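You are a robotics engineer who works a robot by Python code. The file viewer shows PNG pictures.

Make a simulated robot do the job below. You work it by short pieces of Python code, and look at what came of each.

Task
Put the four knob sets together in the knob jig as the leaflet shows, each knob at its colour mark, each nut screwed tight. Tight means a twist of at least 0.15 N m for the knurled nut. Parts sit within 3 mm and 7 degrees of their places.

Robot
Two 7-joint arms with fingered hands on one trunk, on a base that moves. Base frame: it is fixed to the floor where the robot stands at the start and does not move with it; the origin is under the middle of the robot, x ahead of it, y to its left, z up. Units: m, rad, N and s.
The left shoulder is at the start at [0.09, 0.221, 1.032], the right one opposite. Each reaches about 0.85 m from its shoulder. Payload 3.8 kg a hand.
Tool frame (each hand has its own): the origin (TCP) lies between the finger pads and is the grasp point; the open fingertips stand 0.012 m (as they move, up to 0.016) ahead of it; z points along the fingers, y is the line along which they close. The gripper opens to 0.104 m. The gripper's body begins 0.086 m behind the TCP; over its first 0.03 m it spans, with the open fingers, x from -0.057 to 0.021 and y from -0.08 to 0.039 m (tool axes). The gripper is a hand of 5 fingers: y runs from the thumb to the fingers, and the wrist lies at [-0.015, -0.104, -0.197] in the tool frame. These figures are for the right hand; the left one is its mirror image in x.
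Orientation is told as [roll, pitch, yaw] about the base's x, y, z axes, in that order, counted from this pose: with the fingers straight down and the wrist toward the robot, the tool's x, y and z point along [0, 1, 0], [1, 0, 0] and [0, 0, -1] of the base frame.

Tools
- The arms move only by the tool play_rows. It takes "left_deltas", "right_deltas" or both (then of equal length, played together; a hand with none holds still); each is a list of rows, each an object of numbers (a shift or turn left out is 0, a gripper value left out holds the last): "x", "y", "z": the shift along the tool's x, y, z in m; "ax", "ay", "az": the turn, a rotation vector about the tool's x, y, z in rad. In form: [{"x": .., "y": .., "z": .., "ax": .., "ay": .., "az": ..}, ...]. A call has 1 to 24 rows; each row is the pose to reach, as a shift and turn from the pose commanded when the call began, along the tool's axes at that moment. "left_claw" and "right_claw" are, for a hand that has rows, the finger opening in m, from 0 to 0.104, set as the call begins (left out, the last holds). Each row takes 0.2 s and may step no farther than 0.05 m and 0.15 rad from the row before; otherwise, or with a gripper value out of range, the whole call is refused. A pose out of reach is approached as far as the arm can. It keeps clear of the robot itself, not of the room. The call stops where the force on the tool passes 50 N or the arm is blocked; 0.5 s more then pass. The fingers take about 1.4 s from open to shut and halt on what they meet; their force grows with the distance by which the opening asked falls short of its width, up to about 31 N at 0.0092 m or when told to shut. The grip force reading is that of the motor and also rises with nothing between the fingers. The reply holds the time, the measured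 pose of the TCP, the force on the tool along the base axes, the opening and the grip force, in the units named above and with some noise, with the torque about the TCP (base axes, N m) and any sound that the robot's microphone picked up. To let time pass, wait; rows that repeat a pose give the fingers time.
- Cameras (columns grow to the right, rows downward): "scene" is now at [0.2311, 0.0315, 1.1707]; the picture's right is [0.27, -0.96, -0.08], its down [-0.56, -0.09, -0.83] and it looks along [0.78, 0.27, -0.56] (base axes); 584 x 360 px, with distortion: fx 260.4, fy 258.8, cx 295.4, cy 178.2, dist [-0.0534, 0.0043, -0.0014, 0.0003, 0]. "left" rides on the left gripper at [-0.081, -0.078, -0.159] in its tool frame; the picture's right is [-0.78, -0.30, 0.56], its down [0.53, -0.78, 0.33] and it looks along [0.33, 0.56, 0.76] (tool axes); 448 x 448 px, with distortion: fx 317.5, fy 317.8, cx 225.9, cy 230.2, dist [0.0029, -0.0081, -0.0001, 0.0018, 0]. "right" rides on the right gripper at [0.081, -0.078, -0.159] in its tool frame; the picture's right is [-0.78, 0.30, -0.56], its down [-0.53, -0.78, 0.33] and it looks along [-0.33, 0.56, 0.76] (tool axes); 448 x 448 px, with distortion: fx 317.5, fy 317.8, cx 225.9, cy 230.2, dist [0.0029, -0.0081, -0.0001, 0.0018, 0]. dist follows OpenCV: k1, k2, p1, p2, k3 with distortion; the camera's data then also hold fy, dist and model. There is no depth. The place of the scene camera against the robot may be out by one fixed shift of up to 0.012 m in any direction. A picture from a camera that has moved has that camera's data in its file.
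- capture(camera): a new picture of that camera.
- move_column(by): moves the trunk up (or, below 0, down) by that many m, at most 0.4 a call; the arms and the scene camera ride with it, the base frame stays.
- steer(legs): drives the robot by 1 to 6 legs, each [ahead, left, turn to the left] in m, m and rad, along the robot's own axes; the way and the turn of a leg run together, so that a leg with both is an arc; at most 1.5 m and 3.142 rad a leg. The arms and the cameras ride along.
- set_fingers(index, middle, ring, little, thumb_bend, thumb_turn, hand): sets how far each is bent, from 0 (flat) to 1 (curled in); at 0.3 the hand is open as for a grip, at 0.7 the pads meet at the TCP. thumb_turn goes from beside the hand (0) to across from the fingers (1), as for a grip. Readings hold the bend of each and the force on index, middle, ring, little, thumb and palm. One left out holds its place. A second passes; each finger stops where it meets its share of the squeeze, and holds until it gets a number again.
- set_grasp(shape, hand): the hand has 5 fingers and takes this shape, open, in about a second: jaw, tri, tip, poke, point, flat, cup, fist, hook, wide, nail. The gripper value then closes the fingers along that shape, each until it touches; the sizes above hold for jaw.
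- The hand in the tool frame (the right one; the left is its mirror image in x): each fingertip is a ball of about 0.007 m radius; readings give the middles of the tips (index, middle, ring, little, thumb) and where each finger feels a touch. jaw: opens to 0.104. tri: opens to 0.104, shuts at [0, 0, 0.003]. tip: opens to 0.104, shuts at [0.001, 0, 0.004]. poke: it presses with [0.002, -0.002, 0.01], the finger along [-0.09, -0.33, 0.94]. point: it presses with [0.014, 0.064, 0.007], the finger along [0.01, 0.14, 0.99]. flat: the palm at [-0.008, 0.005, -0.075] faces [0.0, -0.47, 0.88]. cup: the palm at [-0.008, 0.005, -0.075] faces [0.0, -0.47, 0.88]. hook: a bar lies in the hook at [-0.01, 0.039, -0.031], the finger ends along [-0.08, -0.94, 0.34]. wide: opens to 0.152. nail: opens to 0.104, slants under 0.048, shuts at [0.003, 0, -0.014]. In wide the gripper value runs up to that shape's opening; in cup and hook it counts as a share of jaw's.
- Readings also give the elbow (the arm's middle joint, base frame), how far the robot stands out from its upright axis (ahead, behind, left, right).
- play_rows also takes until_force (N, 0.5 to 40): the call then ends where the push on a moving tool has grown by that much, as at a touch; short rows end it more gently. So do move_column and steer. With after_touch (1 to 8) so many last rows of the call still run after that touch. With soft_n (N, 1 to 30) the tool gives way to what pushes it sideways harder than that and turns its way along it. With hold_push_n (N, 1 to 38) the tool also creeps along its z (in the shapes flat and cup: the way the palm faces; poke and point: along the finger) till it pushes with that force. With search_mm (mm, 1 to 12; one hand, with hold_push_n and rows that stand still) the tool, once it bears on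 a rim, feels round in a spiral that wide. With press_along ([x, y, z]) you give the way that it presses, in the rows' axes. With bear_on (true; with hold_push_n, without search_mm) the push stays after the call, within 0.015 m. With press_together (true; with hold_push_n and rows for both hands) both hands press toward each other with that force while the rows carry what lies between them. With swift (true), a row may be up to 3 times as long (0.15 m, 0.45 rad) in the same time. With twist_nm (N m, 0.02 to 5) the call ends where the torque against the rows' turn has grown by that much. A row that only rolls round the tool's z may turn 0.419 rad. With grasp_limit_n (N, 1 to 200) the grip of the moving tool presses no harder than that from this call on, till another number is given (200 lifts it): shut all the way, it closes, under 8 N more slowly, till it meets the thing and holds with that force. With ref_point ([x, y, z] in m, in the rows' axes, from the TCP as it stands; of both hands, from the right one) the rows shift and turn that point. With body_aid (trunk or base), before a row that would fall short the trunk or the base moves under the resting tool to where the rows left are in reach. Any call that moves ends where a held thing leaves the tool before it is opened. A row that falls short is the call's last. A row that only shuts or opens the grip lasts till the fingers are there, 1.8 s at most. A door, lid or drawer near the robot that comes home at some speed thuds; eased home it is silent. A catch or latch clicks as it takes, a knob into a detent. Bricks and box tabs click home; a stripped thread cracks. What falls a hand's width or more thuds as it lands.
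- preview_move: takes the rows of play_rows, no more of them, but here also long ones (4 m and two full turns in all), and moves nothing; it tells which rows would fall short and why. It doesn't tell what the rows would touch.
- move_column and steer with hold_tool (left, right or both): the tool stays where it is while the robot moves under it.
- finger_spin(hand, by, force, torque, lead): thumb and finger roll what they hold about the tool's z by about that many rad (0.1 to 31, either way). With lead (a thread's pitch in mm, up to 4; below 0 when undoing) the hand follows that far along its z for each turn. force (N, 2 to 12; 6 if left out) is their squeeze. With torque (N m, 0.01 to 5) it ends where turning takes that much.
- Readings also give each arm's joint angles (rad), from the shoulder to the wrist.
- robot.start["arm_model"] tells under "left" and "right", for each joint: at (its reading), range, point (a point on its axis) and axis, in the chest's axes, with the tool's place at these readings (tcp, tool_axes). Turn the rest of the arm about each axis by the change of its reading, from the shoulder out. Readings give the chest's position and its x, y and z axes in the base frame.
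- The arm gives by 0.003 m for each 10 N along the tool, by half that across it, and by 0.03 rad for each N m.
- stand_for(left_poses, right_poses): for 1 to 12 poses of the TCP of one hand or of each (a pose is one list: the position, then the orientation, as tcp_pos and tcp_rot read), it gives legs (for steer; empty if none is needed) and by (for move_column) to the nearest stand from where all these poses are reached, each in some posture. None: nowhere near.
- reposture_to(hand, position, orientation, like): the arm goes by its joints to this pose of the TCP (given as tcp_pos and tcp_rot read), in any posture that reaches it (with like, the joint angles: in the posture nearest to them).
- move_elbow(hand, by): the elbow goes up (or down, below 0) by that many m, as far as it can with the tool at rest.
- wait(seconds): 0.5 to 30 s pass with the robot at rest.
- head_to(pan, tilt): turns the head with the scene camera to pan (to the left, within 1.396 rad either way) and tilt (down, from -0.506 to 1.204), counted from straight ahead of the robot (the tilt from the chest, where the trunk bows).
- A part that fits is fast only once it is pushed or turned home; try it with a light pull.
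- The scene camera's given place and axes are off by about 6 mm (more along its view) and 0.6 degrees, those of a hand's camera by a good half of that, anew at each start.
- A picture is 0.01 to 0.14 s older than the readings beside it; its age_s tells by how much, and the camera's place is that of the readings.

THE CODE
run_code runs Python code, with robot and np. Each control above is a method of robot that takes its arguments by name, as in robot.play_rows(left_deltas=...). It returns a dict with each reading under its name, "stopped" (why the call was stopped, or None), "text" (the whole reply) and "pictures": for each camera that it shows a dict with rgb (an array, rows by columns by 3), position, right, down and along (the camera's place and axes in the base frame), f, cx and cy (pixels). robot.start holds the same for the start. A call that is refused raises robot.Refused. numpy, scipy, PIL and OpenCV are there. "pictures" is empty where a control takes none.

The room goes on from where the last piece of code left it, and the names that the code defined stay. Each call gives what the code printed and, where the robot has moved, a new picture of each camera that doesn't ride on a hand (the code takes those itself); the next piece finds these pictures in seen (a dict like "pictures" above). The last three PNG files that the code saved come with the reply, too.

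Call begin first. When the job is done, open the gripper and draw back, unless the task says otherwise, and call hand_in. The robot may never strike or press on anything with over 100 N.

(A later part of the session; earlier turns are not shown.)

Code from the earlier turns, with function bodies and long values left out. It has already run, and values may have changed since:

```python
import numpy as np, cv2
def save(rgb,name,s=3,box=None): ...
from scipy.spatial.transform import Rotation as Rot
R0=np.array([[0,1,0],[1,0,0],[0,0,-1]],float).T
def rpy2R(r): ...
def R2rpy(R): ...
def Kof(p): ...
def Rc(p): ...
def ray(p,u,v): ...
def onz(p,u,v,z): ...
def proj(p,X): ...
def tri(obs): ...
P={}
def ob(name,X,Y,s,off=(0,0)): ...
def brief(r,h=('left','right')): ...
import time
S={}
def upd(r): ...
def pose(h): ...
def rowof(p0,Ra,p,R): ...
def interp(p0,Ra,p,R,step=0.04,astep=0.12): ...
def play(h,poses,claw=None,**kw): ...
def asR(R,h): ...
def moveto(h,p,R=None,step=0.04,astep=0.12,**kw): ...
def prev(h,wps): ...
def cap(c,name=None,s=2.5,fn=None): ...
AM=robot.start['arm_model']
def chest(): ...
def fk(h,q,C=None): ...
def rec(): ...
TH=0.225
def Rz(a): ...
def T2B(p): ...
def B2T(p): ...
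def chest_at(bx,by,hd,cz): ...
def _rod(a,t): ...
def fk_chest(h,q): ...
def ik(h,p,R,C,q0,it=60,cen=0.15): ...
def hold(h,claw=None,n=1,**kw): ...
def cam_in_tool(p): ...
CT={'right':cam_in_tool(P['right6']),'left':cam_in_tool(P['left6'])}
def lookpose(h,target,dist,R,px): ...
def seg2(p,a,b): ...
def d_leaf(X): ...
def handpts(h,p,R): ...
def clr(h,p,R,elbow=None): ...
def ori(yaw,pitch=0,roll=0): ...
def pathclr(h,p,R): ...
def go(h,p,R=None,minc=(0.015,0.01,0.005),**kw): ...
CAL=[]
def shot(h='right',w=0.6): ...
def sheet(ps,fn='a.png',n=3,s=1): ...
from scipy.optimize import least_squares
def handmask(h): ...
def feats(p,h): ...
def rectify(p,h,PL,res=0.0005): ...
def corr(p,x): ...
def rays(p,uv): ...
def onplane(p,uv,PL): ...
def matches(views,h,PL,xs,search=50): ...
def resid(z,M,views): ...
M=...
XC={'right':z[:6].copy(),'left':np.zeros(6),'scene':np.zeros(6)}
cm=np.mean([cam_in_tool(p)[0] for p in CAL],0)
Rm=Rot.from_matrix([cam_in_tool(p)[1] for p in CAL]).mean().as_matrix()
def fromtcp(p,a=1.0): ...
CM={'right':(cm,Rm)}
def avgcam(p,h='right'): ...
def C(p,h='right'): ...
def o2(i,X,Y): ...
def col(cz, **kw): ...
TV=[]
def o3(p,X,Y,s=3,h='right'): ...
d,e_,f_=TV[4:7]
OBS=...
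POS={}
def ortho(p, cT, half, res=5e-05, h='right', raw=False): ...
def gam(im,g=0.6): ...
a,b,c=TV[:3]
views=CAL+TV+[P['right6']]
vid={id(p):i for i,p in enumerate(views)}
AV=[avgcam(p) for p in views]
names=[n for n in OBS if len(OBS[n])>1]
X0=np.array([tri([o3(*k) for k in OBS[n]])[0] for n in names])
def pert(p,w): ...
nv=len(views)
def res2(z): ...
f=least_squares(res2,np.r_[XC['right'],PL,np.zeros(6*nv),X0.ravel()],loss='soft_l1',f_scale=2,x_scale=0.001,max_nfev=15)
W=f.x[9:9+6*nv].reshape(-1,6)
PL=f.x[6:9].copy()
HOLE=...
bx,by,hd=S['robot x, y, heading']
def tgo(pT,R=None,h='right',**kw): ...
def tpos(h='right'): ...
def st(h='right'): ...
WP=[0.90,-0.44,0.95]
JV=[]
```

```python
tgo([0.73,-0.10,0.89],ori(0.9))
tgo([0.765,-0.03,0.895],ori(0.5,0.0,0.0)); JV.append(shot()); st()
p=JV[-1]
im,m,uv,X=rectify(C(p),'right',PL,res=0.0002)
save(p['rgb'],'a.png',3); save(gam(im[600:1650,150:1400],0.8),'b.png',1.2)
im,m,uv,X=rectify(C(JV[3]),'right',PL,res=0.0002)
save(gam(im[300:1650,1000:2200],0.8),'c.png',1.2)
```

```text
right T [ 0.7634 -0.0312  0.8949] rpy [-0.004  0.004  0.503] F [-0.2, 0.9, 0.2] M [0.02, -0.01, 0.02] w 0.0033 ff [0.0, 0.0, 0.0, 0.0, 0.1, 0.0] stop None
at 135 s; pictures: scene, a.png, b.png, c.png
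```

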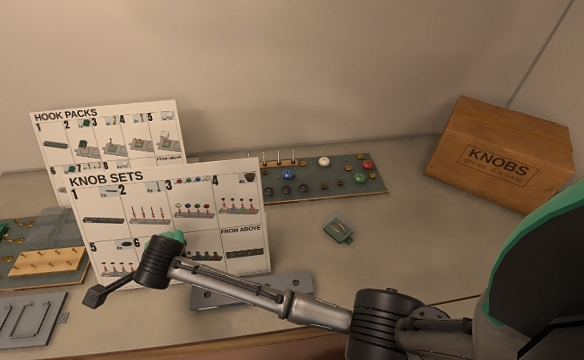

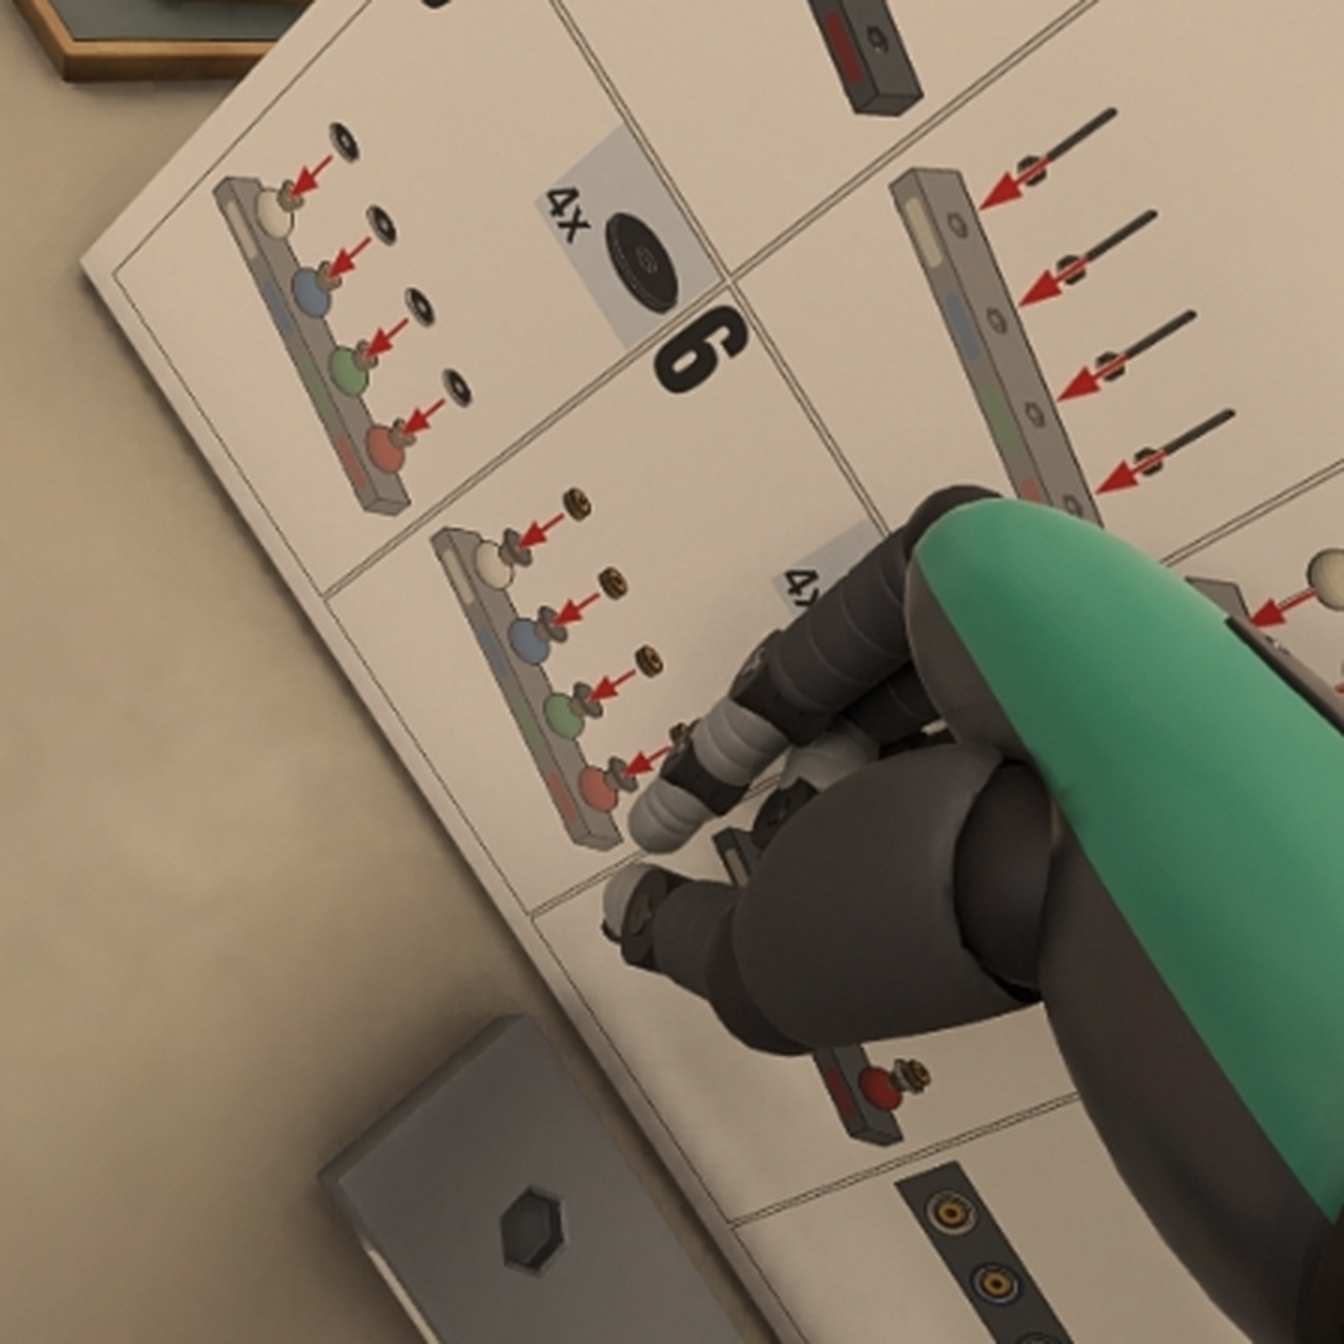

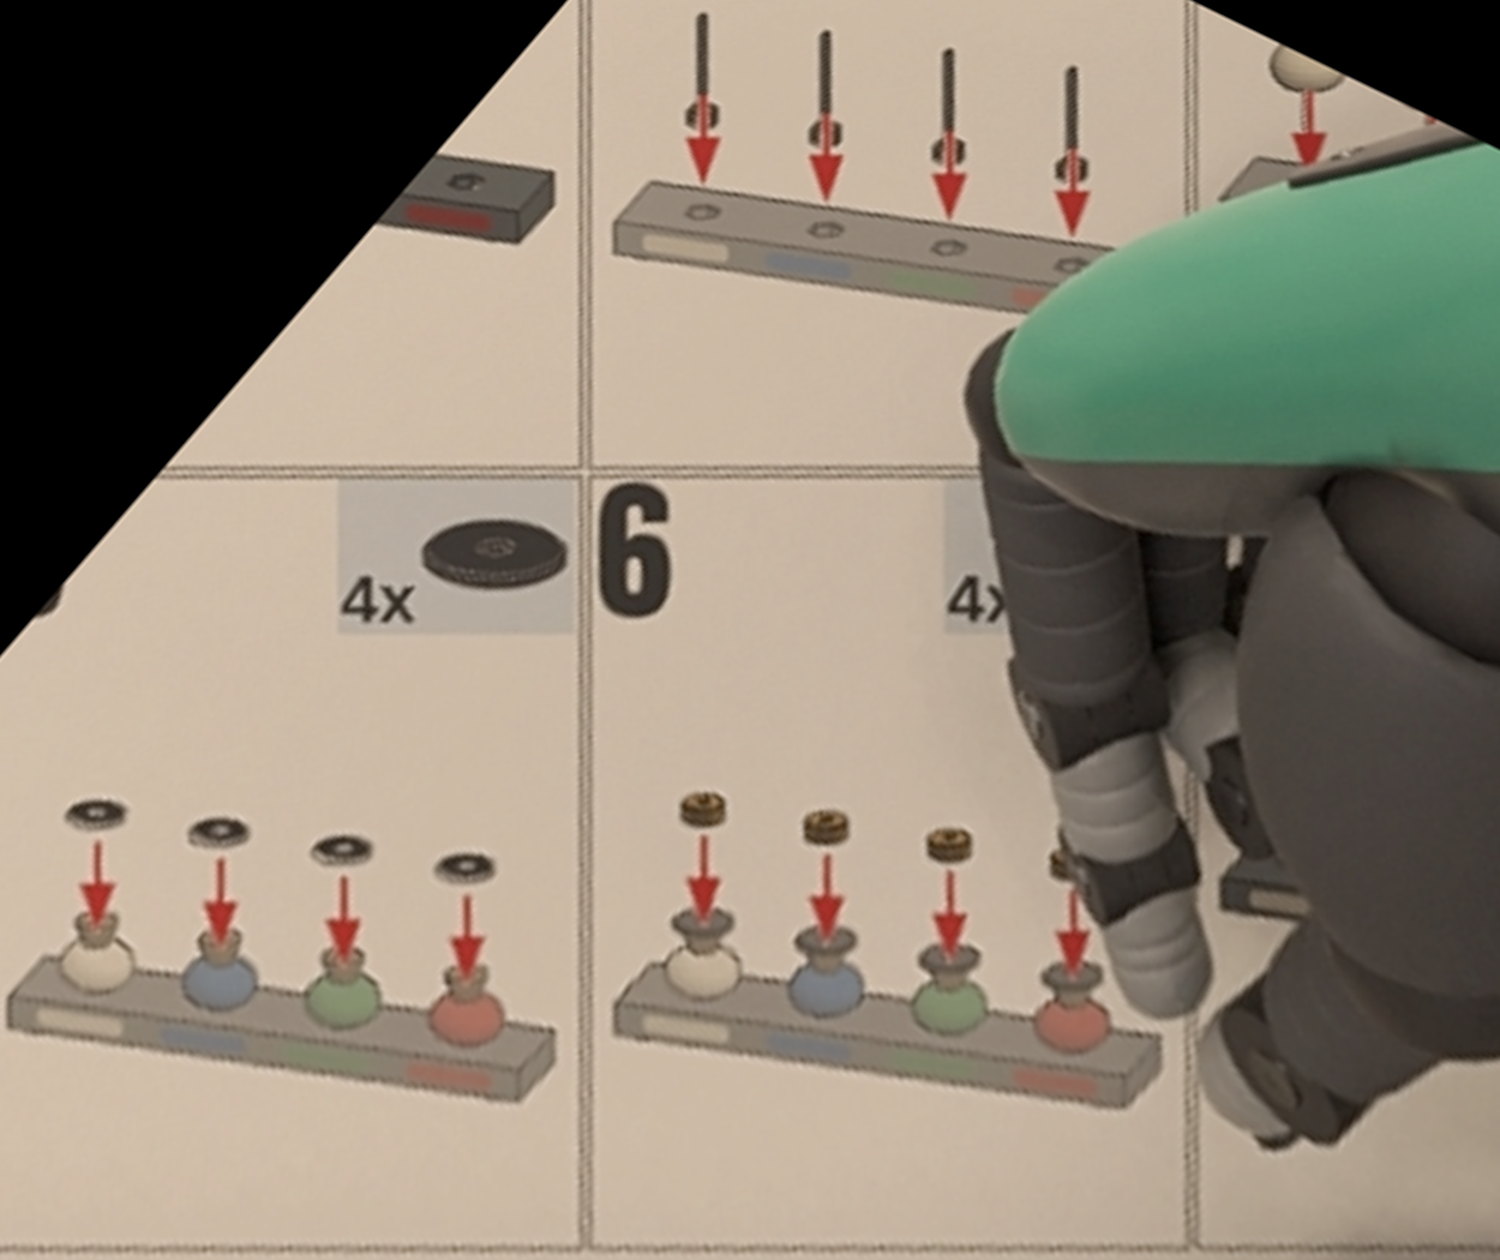

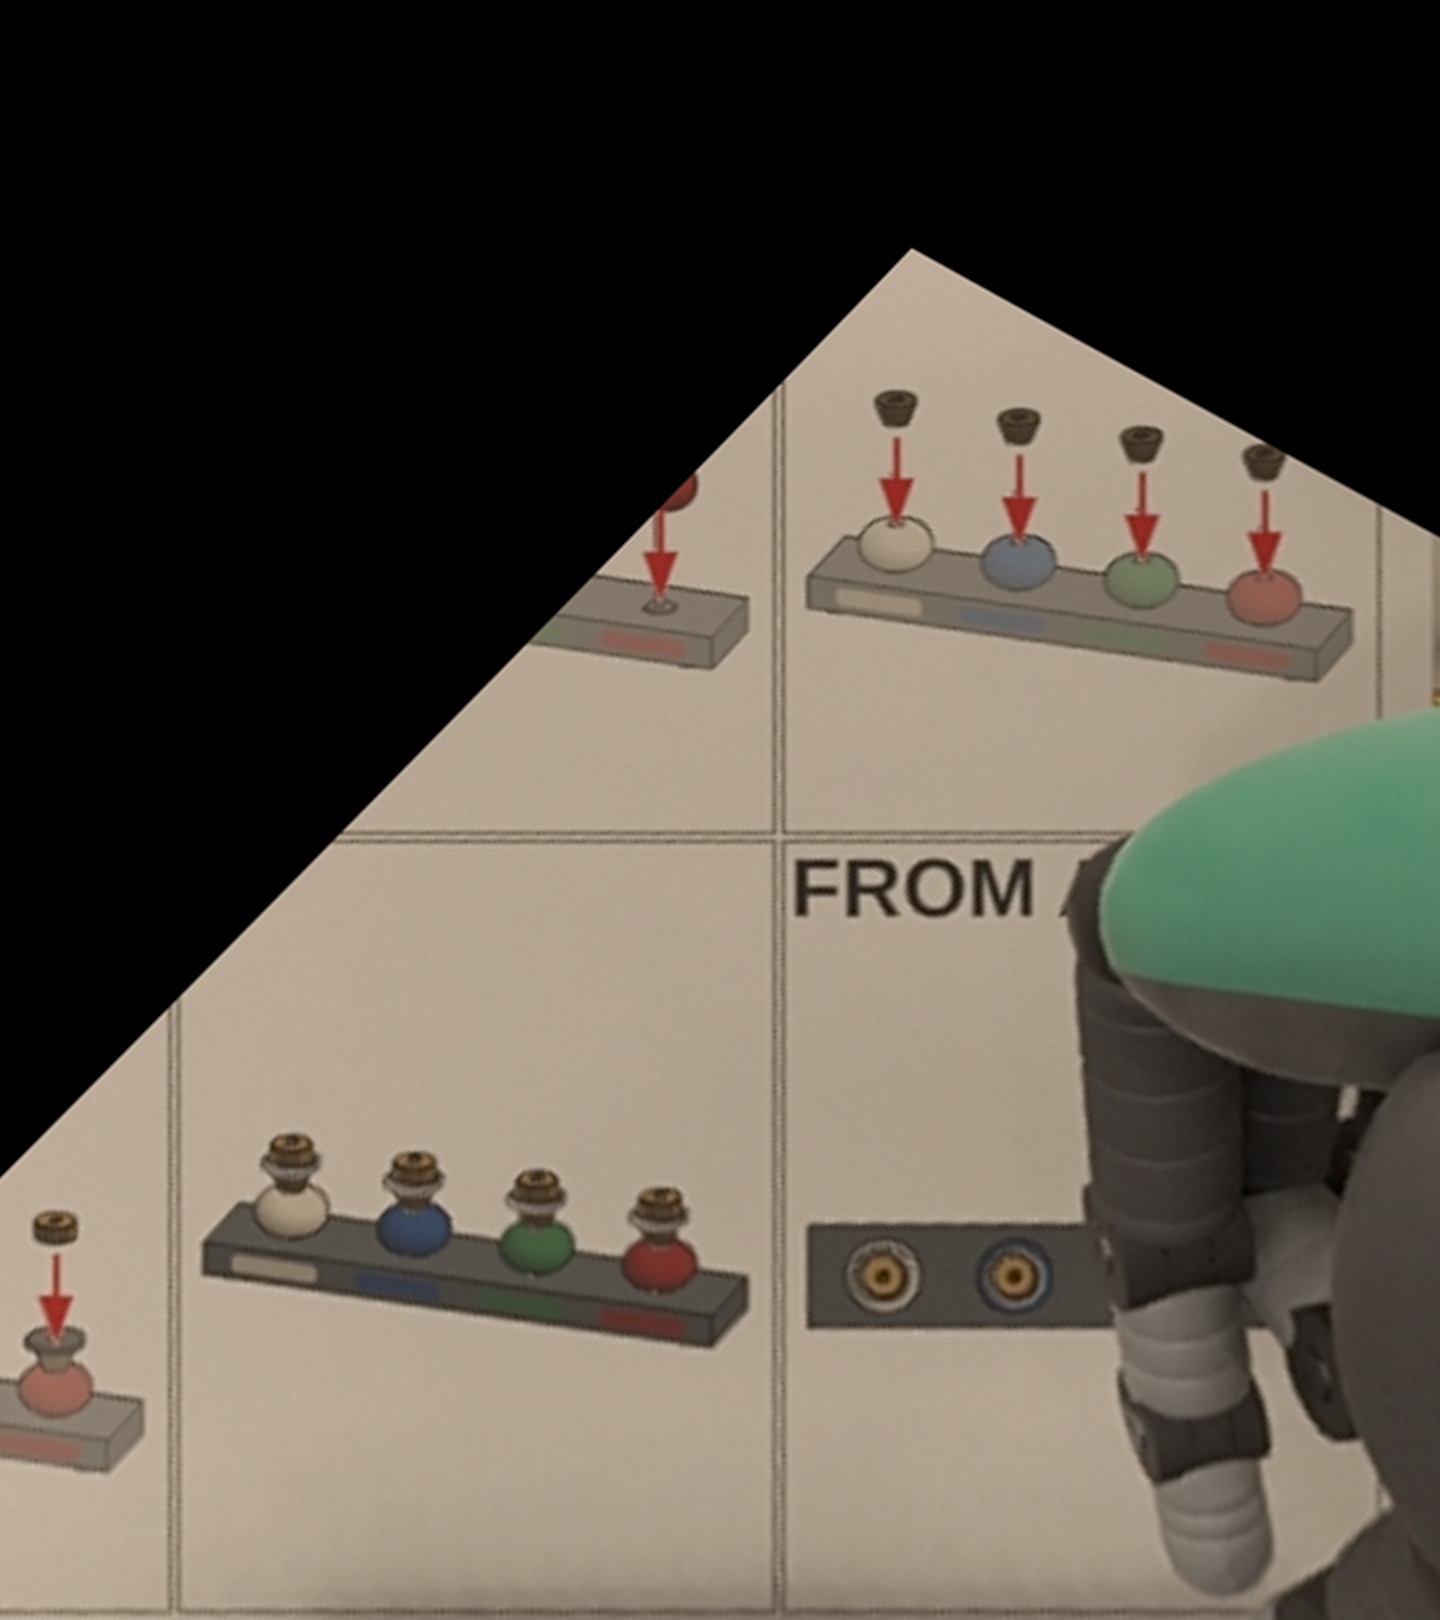

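```python
tgo([0.73,-0.12,0.92],ori(0.9))
def hexmask(n,res,af,ang=0):
    g=(np.arange(n)-(n-1)/2)*res; uu,vv=np.meshgrid(-g,-g,indexing='ij')
    d=np.max([uu*np.cos(a)+vv*np.sin(a) for a in ang+np.pi/6+np.arange(6)*np.pi/3],0); return d-af/2
def findhex(p,cT,h='right',af=0.0168,raw=False):
    res=0.0001; im=ortho(p,cT,0.017,res,h,raw); g=cv2.cvtColor(im,cv2.COLOR_RGB2GRAY).astype(np.float32); n=len(g)
    d=hexmask(n,res,af); yy,xx=np.mgrid[:n,:n]; ring=(d>0.003)&(d<0.006)
    A=np.c_[np.ones(ring.sum()),xx[ring],yy[ring]]; co=np.linalg.lstsq(A,g[ring],rcond=None)[0]; bg=co[0]+co[1]*xx+co[2]*yy
    if np.std((g-bg)[ring])/bg.mean()>0.04 or bg.mean()<20: return None
    D=np.minimum(abs(g/bg-1),0.10).astype(np.float32)
    dk=hexmask(260,res,af); K=(((dk<0)&(dk>-0.0015))*1.0-((dk>=0)&(dk<0.0015))*0.85).astype(np.float32)
    s=cv2.matchTemplate(D,K,cv2.TM_CCORR); _,mx,_,(x,y)=cv2.minMaxLoc(s); c=(len(s)-1)/2
    return np.array([cT[0]-(y-c)*res,cT[1]-(x-c)*res,cT[2]])
for k in HOLE: HOLE[k][2]=0.821
views=CAL+TV+[P['right6']]+JV; vid={id(p):i for i,p in enumerate(views)}; AV=[avgcam(p) for p in views]; nv=len(views)
hm=handmask('right')
for k in HOLE:
    OBS['h'+k]=[]
    for p in CAL+JV:
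        uv=proj(C(p),T2B(HOLE[k]))[0]
        if uv.min()<20 or uv.max()>428 or hm[int(uv[1]),int(uv[0])]==0: continue
        X=findhex(p,HOLE[k])
        if X is not None:
            uv=proj(C(p),T2B(X))[0]; OBS['h'+k].append((p,*((uv+.5)*3-.5))); print(k,vid[id(p)],np.round((X-HOLE[k])*1000,1)[:2],end='; ')
    print()
LV=CAL+JV
M2=matches(LV,['right']*len(LV),PL,[np.zeros(6)]*len(LV),12) if False else matches([C(p) for p in LV],['right']*len(LV),PL,[np.zeros(6)]*len(LV),14)
M=[(vid[id(LV[i])],vid[id(LV[j])],a,b) for i,j,a,b in M2]; print(len(M),sum(len(m[2]) for m in M))
names=[n for n in OBS if len(OBS[n])>1]
X0=np.array([tri([o3(*k) for k in OBS[n]])[0] for n in names])
t0=time.time()
f=least_squares(res2,np.r_[XC['right'],PL,np.zeros(6*nv),X0.ravel()],loss='soft_l1',f_scale=1.5,x_scale=0.001,max_nfev=10)
print(time.time()-t0);print(XC['right']);print(f.x[:9]); print(np.sqrt(np.diag(np.linalg.inv(f.jac.T@f.jac)))[:9], np.sqrt(np.mean(f.fun**2)))
W=f.x[9:9+6*nv].reshape(-1,6); print(np.round(W*1000,1))
for n,x in zip(names,f.x[9+6*nv:].reshape(-1,3)): print(n,B2T(x),end='; ')
```

```text
white 0 [-1.1  0.9]; white 1 [-0.1  0.1]; white 13 [-0.6  1.6]; white 14 [-0.4  0.9]; white 15 [-1.4  0.7]; white 16 [-1.4  1.2]; white 17 [-1.   1.4]; white 19 [-1.3  1.8]; 
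blue 0 [-1.6  0.8]; blue 1 [-0.6  0. ]; blue 13 [-1.1  1.5]; blue 14 [-0.1  1.6]; blue 15 [-2.1  0.7]; blue 16 [-2.3  1.5]; blue 17 [-1.3  1.6]; blue 18 [-1.1  1.4]; 
green 0 [-2.3  0.9]; green 1 [-0.9  0.8]; green 4 [-0.9  1.4]; green 13 [-1.6  0.5]; green 14 [-0.2  1.5]; green 15 [-2.3  1.3]; green 16 [-2.5  1.8]; 
red 0 [-2.6  1.2]; red 1 [-1.4  0.3]; red 13 [-2.3  1.1]; red 14 [-0.5  1.3]; red 15 [-2.5  1.1]; red 16 [-3.   1.8]; 
58 1727
48.03055429458618
[ 0.0006  0.0028  0.004  -0.0057  0.0049  0.0019]
[ 0.0005  0.0026  0.0042 -0.0045  0.0052  0.0011  0.8239 -0.0026  0.5778]
[0.0006 0.0005 0.0009 0.0011 0.0009 0.0011 0.0008 0.0016 0.0013] 0.45811282300054434
[[-0.3  0.5  0.  -0.5 -1.   0.5]
 [-0.2  0.3  0.2  0.4  0.4  0.5]
 [ 0.5 -0.5  0.4  0.5 -0.3  0.1]
 [-0.3 -0.3  0.4 -0.6  0.7 -0.2]
 [-0.6 -0.1 -0.5 -0.3  1.7  0.9]
 [ 0.1 -0.3  0.  -0.1 -0.1 -0. ]
 [-0.2  0.2  0.2  0.1  0.1  0. ]
 [ 0.4 -0.1  0.2  0.6  0.3  0. ]
 [ 0.   0.  -0.  -0.   0.  -0. ]
 [-0.5  0.4 -0.6 -0.2  0.1  0.5]
 [ 0.2 -0.2 -0.   0.1 -0.3 -0.1]
 [ 0.1  0.   0.2 -0.1 -0.1 -0.6]
 [-0.1 -0.1 -0.  -0.2  0.2  0. ]
 [ 0.1  0.3 -0.1 -0.5 -0.4  0.4]
 [-0.9 -0.1 -0.2  0.3  0.4 -1.7]
 [ 0.7  0.   0.4  2.1 -0.3 -0.3]
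 [ 0.3  0.1  0.6 -0.1 -0.3 -0. ]
 [ 0.1  0.  -0.2  0.4  0.4 -0.2]
 [ 0.   0.1 -0.4 -0.8 -0.1  0.2]
 [ 0.3 -0.3 -0.5 -0.1  0.1 -0.1]]
b1t [ 1.1613 -0.2077  0.8769]; b2t [ 1.1605 -0.2581  0.8774]; b3t [ 1.1593 -0.3085  0.8778]; b1 [ 1.1606 -0.2082  0.8224]; b2 [ 1.1601 -0.258   0.8216]; b3 [ 1.1595 -0.308   0.8211]; b4 [ 1.1584 -0.3584  0.8212]; c1 [ 1.1139 -0.2022  0.8247]; c2 [ 1.1184 -0.2546  0.8252]; blue [ 1.0938 -0.3321  0.8355]; w1 [ 1.031  -0.2061  0.8256]; w2 [ 1.0302 -0.2618  0.8251]; w3 [ 1.029  -0.3178  0.825 ]; w4 [ 1.028  -0.374   0.8251]; rackTL [ 1.1468 -0.1911  0.8157]; rackBL [ 1.1441 -0.3749  0.815 ]; trayTL [ 0.9929 -0.1727  0.8129]; white [ 1.1391 -0.467   0.8364]; green [ 1.0437 -0.5668  0.8363]; red [ 1.1015 -0.6146  0.8367]; nutA [ 1.1455 -0.3918  0.8218]; nutB [ 1.1001 -0.5445  0.8238]; nutC [ 1.1532 -0.6056  0.823 ]; nutD [ 1.0532 -0.6167  0.8225]; c4 [ 1.0339 -0.498   0.8259]; pin [ 1.1469 -0.423   0.8185]; pin2 [ 1.0882 -0.452   0.8189]; corner [ 0.985  -0.6483  0.8114]; pin3 [ 1.0892 -0.4019  0.8187]; pin4 [ 1.0913 -0.3016  0.8173]; hwhite [ 0.7267 -0.0953  0.821 ]; hblue [ 0.7268 -0.1653  0.821 ]; hgreen [ 0.7271 -0.2353  0.8209]; hred [ 0.7272 -0.3054  0.821 ];
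at 136 s; pictures: scene
```

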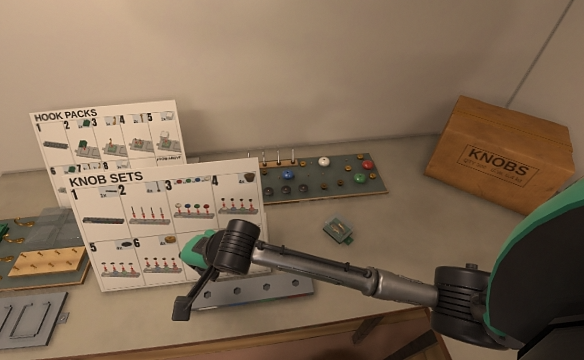

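```python
XC['right']=f.x[:6].copy(); PL=f.x[6:9].copy()
for n,x in zip(names,f.x[9+6*nv:].reshape(-1,3)): POS[n]=B2T(x)
for k in HOLE: HOLE[k]=POS['h'+k].copy()
POS['c3']=B2T(onz(*o3(TV[2],317,934),0.8257))
WBA=W.copy(); VBA=[corr(pert(p,w),XC['right']) for p,w in zip(AV,W)]
cc=[cam_in_tool(C(p)) for p in views]
CT['right']=(np.mean([c[0] for c in cc],0),Rot.from_matrix([c[1] for c in cc]).mean().as_matrix()); print(CT['right'])
def toolcam(p,h='right'):
    q=dict(p); q['position']=CT[h][0]; q['right'],q['down'],q['along']=CT[h][1].T; return q
def tcp_of(cam,h='right'):
    R=Rc(cam)@CT[h][1].T; return cam['position']-R@CT[h][0],R
def zoom(p,cam,center,half=40,s=10,circ=(),lines=(),g=0.7):
    uv=proj(cam,center)[0]; x0,y0=uv-half
    Mx=np.array([[1/s,0,x0],[0,1/s,y0]]); n=int(2*half*s)
    im=gam(cv2.warpAffine(p['rgb'],Mx,(n,n),flags=cv2.INTER_LANCZOS4|cv2.WARP_INVERSE_MAP),g).copy()
    for X,r,colr in circ:
        u=(proj(cam,X)[0]-[x0,y0])*s; d=(np.array(X)-cam['position'])@cam['along']
        cv2.circle(im,(int(u[0]*16),int(u[1]*16)),int(r/d*cam['f']*s*16),colr,1,cv2.LINE_AA,4)
    for L,colr in lines:
        u=((proj(cam,L)-[x0,y0])*s*16).astype(np.int32); cv2.polylines(im,[u],False,colr,1,cv2.LINE_AA,4)
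    return im
def ring(c,r,R=np.eye(3),n=48,a0=0): 
    a=a0+np.linspace(0,2*np.pi,n+1); return np.array(c)+np.c_[r*np.cos(a),r*np.sin(a),0*a]@R.T
ims=[]
for w in(0.012,0.03):
    hold('right',w); p=shot(); tc=toolcam(p); print(p['tips'][0],p['tips'][4],S['right_width'])
    ims.append(zoom(p,tc,[0,0,0],half=60,s=7,circ=[(p['tips'][0],0.007,(255,255,0)),(p['tips'][4],0.007,(255,255,0)),([0,0,0],0.0005,(255,0,0))]))
sheet(ims,n=2)
# left camera plan
def camR(look,rollang=0):
    a=T2B(look); a/=np.linalg.norm(a); r=np.cross(a,[0,0,1]); r/=np.linalg.norm(r); d=np.cross(a,r)
    return np.array([r,d,a]).T@Rz(rollang)
cL,RL=CT['left']
for cpos,yw,pt,rl in(([0.60,0.16,0.97],-1.6,-0.45,0),([0.58,0.14,0.96],-1.7,-0.6,0),([0.60,0.12,0.97],-1.9,-0.5,0.0),([0.60,0.12,0.97],-1.5,-0.5,0.2),([0.60,0.12,0.95],-1.3,-0.7,0.0)):
    R=ori(yw,pt,rl); t=T2B(cpos)-R@cL; cam=dict(P['left6']); cam['position']=T2B(cpos); cam['right'],cam['down'],cam['along']=(R@RL).T
    o=[ik('left',t,R,chest_at(bx,by,hd,cz),[0,0.9,0.5,1.8,-1.2,1.2,0.5]) for cz in(1.13,1.35)]
    print(B2T(t),np.round(proj(cam,[T2B([*HOLE[k][:2],zz]) for k in('white','red') for zz in(0.82,0.9)])).ravel(),[(round(e,3),round(mg,2)) for q,e,mg,_ in o],clr('left',t,R),prev('left',[(t,R)])[:60])
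print(S['left_joint angles'])
```

```text
(array([ 0.078 , -0.0776, -0.1544]), array([[-0.7746, -0.5329, -0.3407],
       [ 0.2927, -0.7795,  0.5539],
       [-0.5607,  0.3293,  0.7597]]))
[0.0012, 0.0124, 0.0036] [-0.0002, -0.0144, 0.0029] 0.0119
[-0.0004, 0.0222, 0.0034] [-0.0007, -0.022, 0.0031] 0.0285
[0.678  0.0158 0.8633] [211. 258. 153. 205. 210. 176. 174. 137.] [(np.float64(0.0), np.float64(0.64)), (np.float64(0.0), np.float64(0.59))] (0.089, np.float64(0.502), np.float64(0.043)) every row is in reach
left fingertips at the last pose, as n
[ 0.6414 -0.0255  0.8757] [190. 335. 127. 277. 200. 242. 164. 203.] [(np.float64(0.0), np.float64(0.55)), (np.float64(0.0), np.float64(0.54))] (0.107, np.float64(0.518), np.float64(0.054)) every row is in reach
left fingertips at the last pose, as n
[ 0.6303 -0.0457  0.8705] [164. 371.  86. 317. 154. 265. 111. 227.] [(np.float64(0.0), np.float64(0.53)), (np.float64(0.0), np.float64(0.53))] (0.095, np.float64(0.495), np.float64(0.05)) every row is in reach
left fingertips at the last pose, as n
[ 0.7214 -0.0094  0.8876] [291. 255. 223. 201. 285. 154. 243. 115.] [(np.float64(0.0), np.float64(0.53)), (np.float64(0.0), np.float64(0.79))] (0.069, np.float64(0.491), np.float64(0.067)) every row is in reach
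left fingertips at the last pose, as n
[ 0.723  -0.0159  0.8817] [299. 279. 242. 206. 322. 183. 289. 135.] [(np.float64(0.0), np.float64(0.61)), (np.float64(0.0), np.float64(0.68))] (0.064, np.float64(0.483), np.float64(0.06)) every row is in reach
left fingertips at the last pose, as n
[1.103, 1.868, -0.59, 2.187, 2.03, -1.264, -0.04]
at 139 s; pictures: scene, a.png
```

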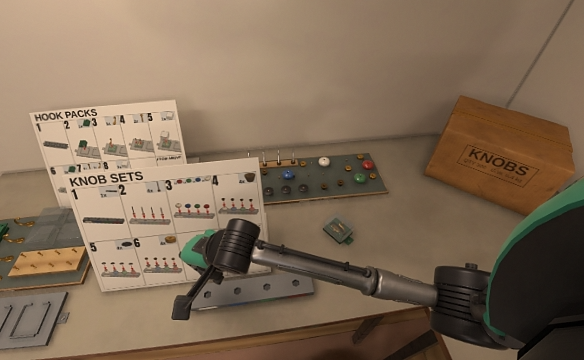

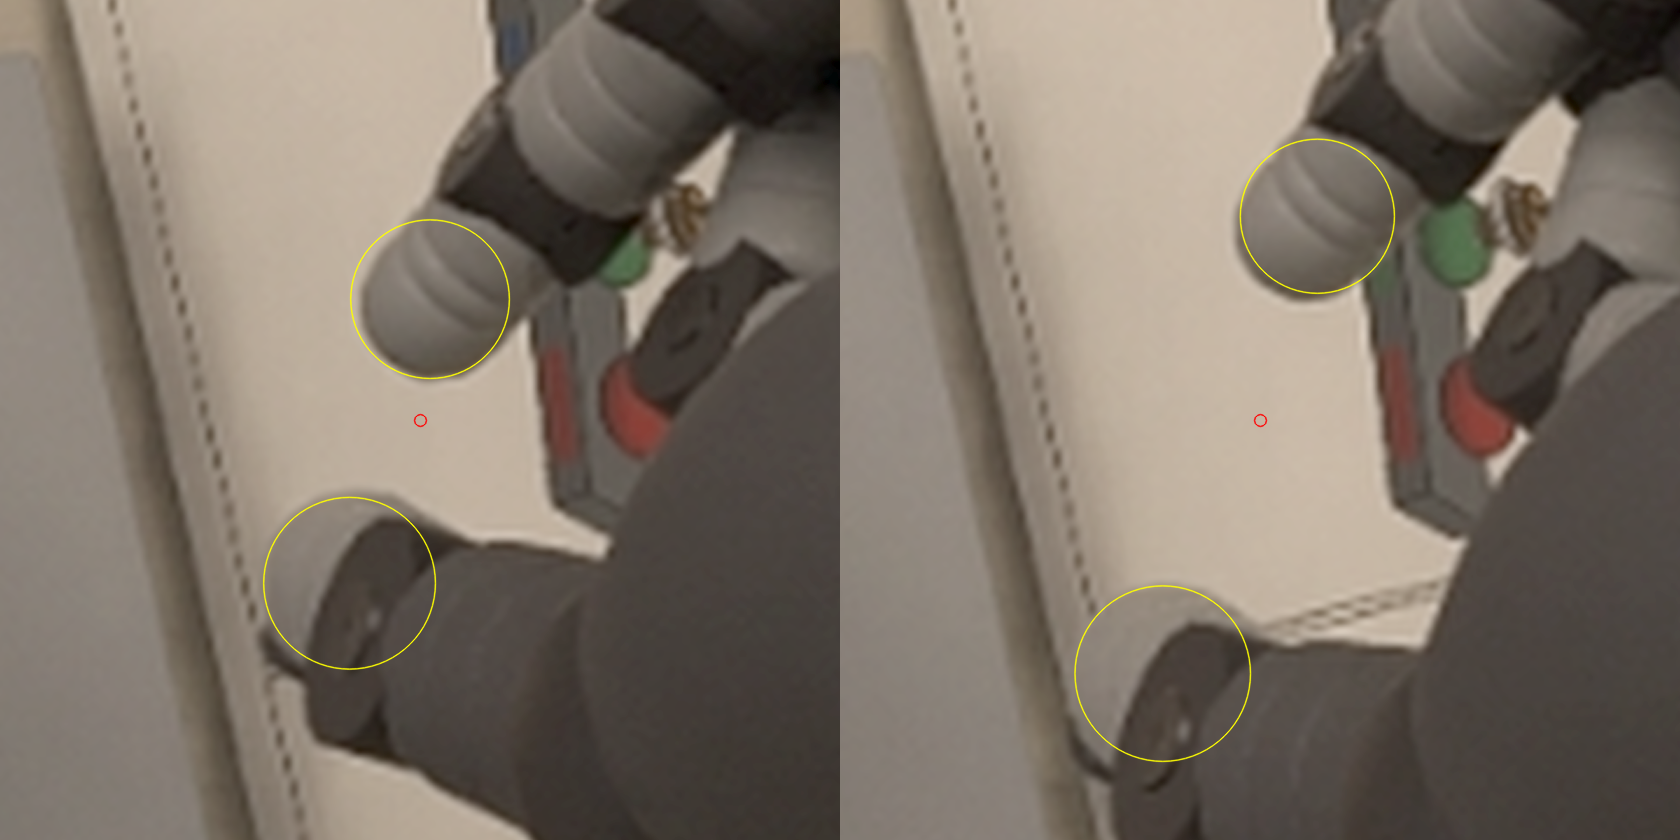

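```python
tgo([0.74,-0.36,0.95],ori(0.9)); tgo(WP,ori(0.9))
upd(robot.set_grasp(shape='fist',hand='left'))
def leftpose(cpos,yw,pt,rl=0):
    R=ori(yw,pt,rl); return T2B(cpos)-R@CT['left'][0],R
t,R=leftpose([0.60,0.17,0.97],-1.35,-0.8)
print(B2T(t))
rng=np.random.default_rng(0); rgL=np.array(AM['left']['range'])
for i in range(8):
    q,e,mg,pts=ik('left',t,R,chest(),rng.uniform(rgL[:,0],rgL[:,1])*0.6,it=120)
    if e<0.002: print(q,round(mg,2),B2T(pts[3]))
print(prev('left',[(t,R)]),pathclr('left',t,R))
```

```text
[0.7174 0.0223 0.9184]
[ 0.3782  0.4434 -0.2971  0.9188  1.9512 -1.657  -1.9177] 0.35 [0.4075 0.115  1.1115]
[ 0.585   0.6812 -0.9763  0.919  -0.6048  1.4505  1.0603] 0.56 [0.415  0.167  1.1567]
[ 0.5797  0.6784 -0.9635  0.919  -0.615   1.4531  1.064 ] 0.55 [0.4146 0.1664 1.1558]
[ 1.1724  0.6589 -2.2604  0.9195 -2.7527 -1.4056 -2.493 ] 0.11 [0.4841 0.1844 1.2369]
every row is in reach
left fingertips at the last pose, as now bent (base frame): [[0.671, 0.218, 0.952], [0.684, 0.223, 0.948], [0.696, 0.235, 0.949], [0.707, 0.242, 0.953], [0.676, 0.171, 0.947]] [0.086 0.488 0.096]
at 144 s; pictures: scene
```

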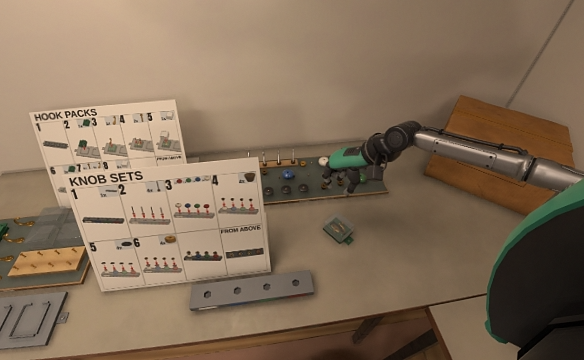

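```python
go('left',t+np.array([0,0,0.08]),R); print(S['left_joint angles'],B2T(S['left_elbow']))
go('left',t,R); print(S['left_joint angles'],B2T(S['left_elbow'])); st('left')
LP=[shot('left')]; save(LP[0]['rgb'],'left.png',3)
```

```text
[0.752, 0.93, -1.23, 1.271, 2.78, -1.285, -2.014] [0.3962 0.2178 1.2119]
[0.579, 0.681, -0.969, 0.925, 2.529, -1.447, -2.08] [0.4122 0.1682 1.1563]
left T [0.7179 0.022  0.9199] rpy [ 0.004 -0.798 -1.352] F [0.1, -0.6, -0.5] M [0.0, 0.01, 0.0] w 0.0 ff [0.0, 0.1, 0.0, 0.1, 0.1, 0.0] stop None
at 148 s; pictures: scene, left.png
```

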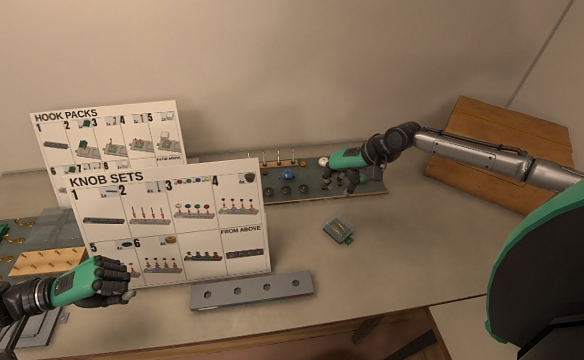

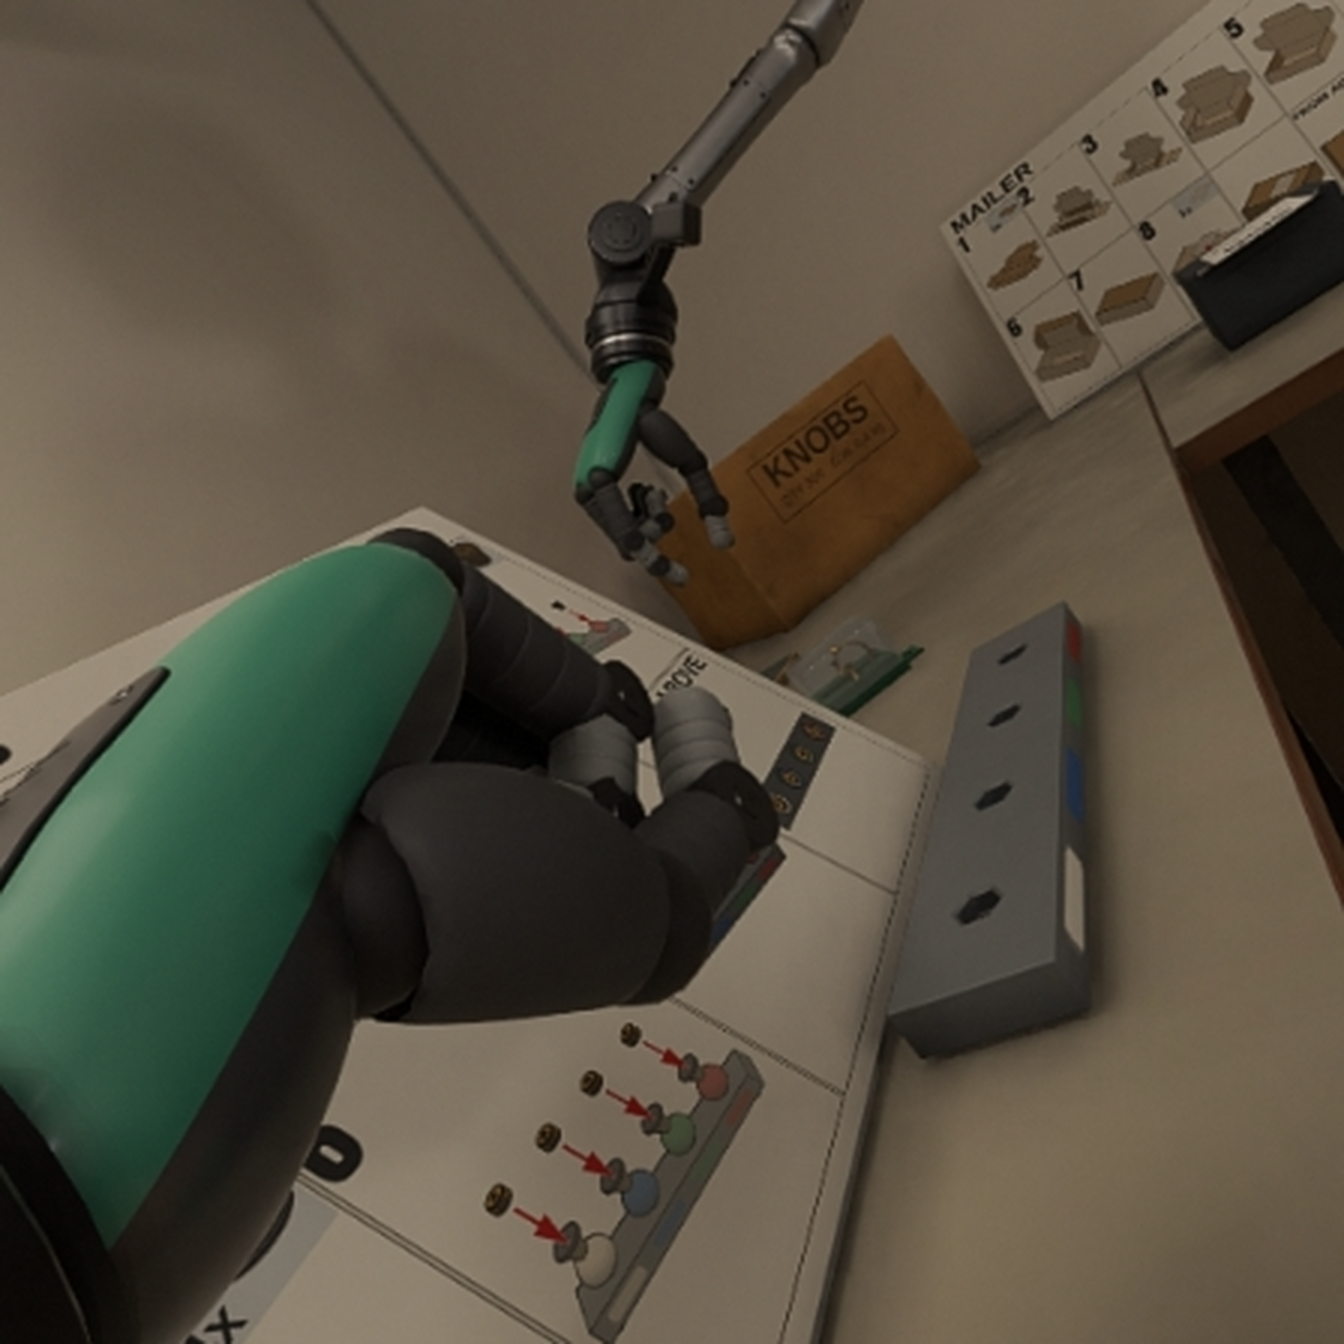

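```python
for a in(([0.57,0.05,1.02],-0.7,-0.35,0.0),([0.58,0.08,0.98],-1.0,-0.6,0.0),([0.61,0.14,0.96],-1.3,-0.75,0.0)):
    t,R=leftpose(*a); print(B2T(t),clr('left',t,R)); go('left',t,R); LP.append(shot('left')); print(S['left_joint angles'])
LPOSE=(t,R)
allL=LP+[P['left6']]
cc=[cam_in_tool(p) for p in allL]; CM['left']=(np.mean([c[0] for c in cc],0),Rot.from_matrix([c[1] for c in cc]).mean().as_matrix())
def handmask(h):
    m=np.full((448,448),255,np.uint8)
    poly=np.array([(195,275),(215,235),(290,160),(330,150),(448,215),(448,448),(390,448),(335,360),(255,365),(190,320)])
    if h=='left': poly=np.array([(0,230),(125,170),(160,178),(250,225),(268,280),(235,342),(125,348),(50,448),(0,448)])
    cv2.fillPoly(m,[poly.astype(np.int32)],0); return m
refs=[VBA[vid[id(p)]] for p in(CAL[2],CAL[3],JV[-1],JV[3])]
xl=np.zeros(6)
for it,sr in enumerate((40,10)):
    MM=[]
    for k,p in enumerate(LP):
        for i,j,a,b in matches(refs+[corr(avgcam(p,'left'),xl)],['right']*4+['left'],PL,[np.zeros(6)]*5,sr):
            if j==4: MM.append((k,onplane(refs[i],a,PL),b))
    if it:
      for k,p in enumerate(LP):
        cam=corr(avgcam(p,'left'),xl)
        for n in HOLE:
            uv=proj(cam,T2B(HOLE[n]))[0]
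            if uv.min()<20 or uv.max()>428: continue
            X=findhex(cam,HOLE[n],raw=True)
            if X is not None: MM.append((k,np.array([T2B(HOLE[n])]*8),np.repeat(proj(cam,T2B(X)),8,0))); print(k,n,np.round((X-HOLE[n])*1000,1))
    g=least_squares(lambda x:np.concatenate([(proj(corr(avgcam(LP[k],'left'),x),X)-b).ravel() for k,X,b in MM]),xl,loss='cauchy',f_scale=1.0,x_scale=0.001); xl=g.x
    print(len(g.fun),[sum(len(m[1]) for m in MM if m[0]==k) for k in range(4)],xl,np.median(abs(g.fun)))
XC['left']=xl
sheet([gam(p['rgb'],0.7) for p in LP],n=2,s=1.6)
```

```text
[0.7227 0.0288 0.8996] (0.07, np.float64(0.488), np.float64(0.081))
[0.471, 1.077, -1.129, 1.712, 2.128, -0.321, -1.311]
[ 0.7336 -0.007   0.8957] (0.063, np.float64(0.479), np.float64(0.074))
[0.323, 0.824, -0.843, 1.408, 2.393, -0.81, -1.864]
[0.7339 0.0011 0.8999] (0.064, np.float64(0.473), np.float64(0.078))
[0.527, 0.606, -0.862, 0.925, 2.396, -1.36, -2.032]
584 [21, 132, 104, 35] [-0.0032 -0.0034 -0.0009 -0.0075  0.0079  0.0024] 0.3239650517090453
0 white [-0.6  0.5  0. ]
0 blue [-0.5  0.9  0. ]
0 green [-0.7  1.2  0. ]
0 red [-0.3  2.2  0. ]
1 white [-0.9 -0.2  0. ]
1 blue [-0.7  0.1  0. ]
1 green [-0.8 -0.3  0. ]
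2 white [ 0.  -0.5  0. ]
2 blue [-0.2 -0.8  0. ]
2 green [-0.3 -1.6  0. ]
2 red [-0.3 -1.8  0. ]
3 white [-0.2  0.2  0. ]
3 blue [-0.2  0.   0. ]
3 green [-0.7  0.7  0. ]
3 red [0.1 0.8 0. ]
852 [58, 162, 140, 66] [-0.0029 -0.0028 -0.0005 -0.0059  0.0066  0.003 ] 0.293836857138686
at 154 s; pictures: scene, a.png
```

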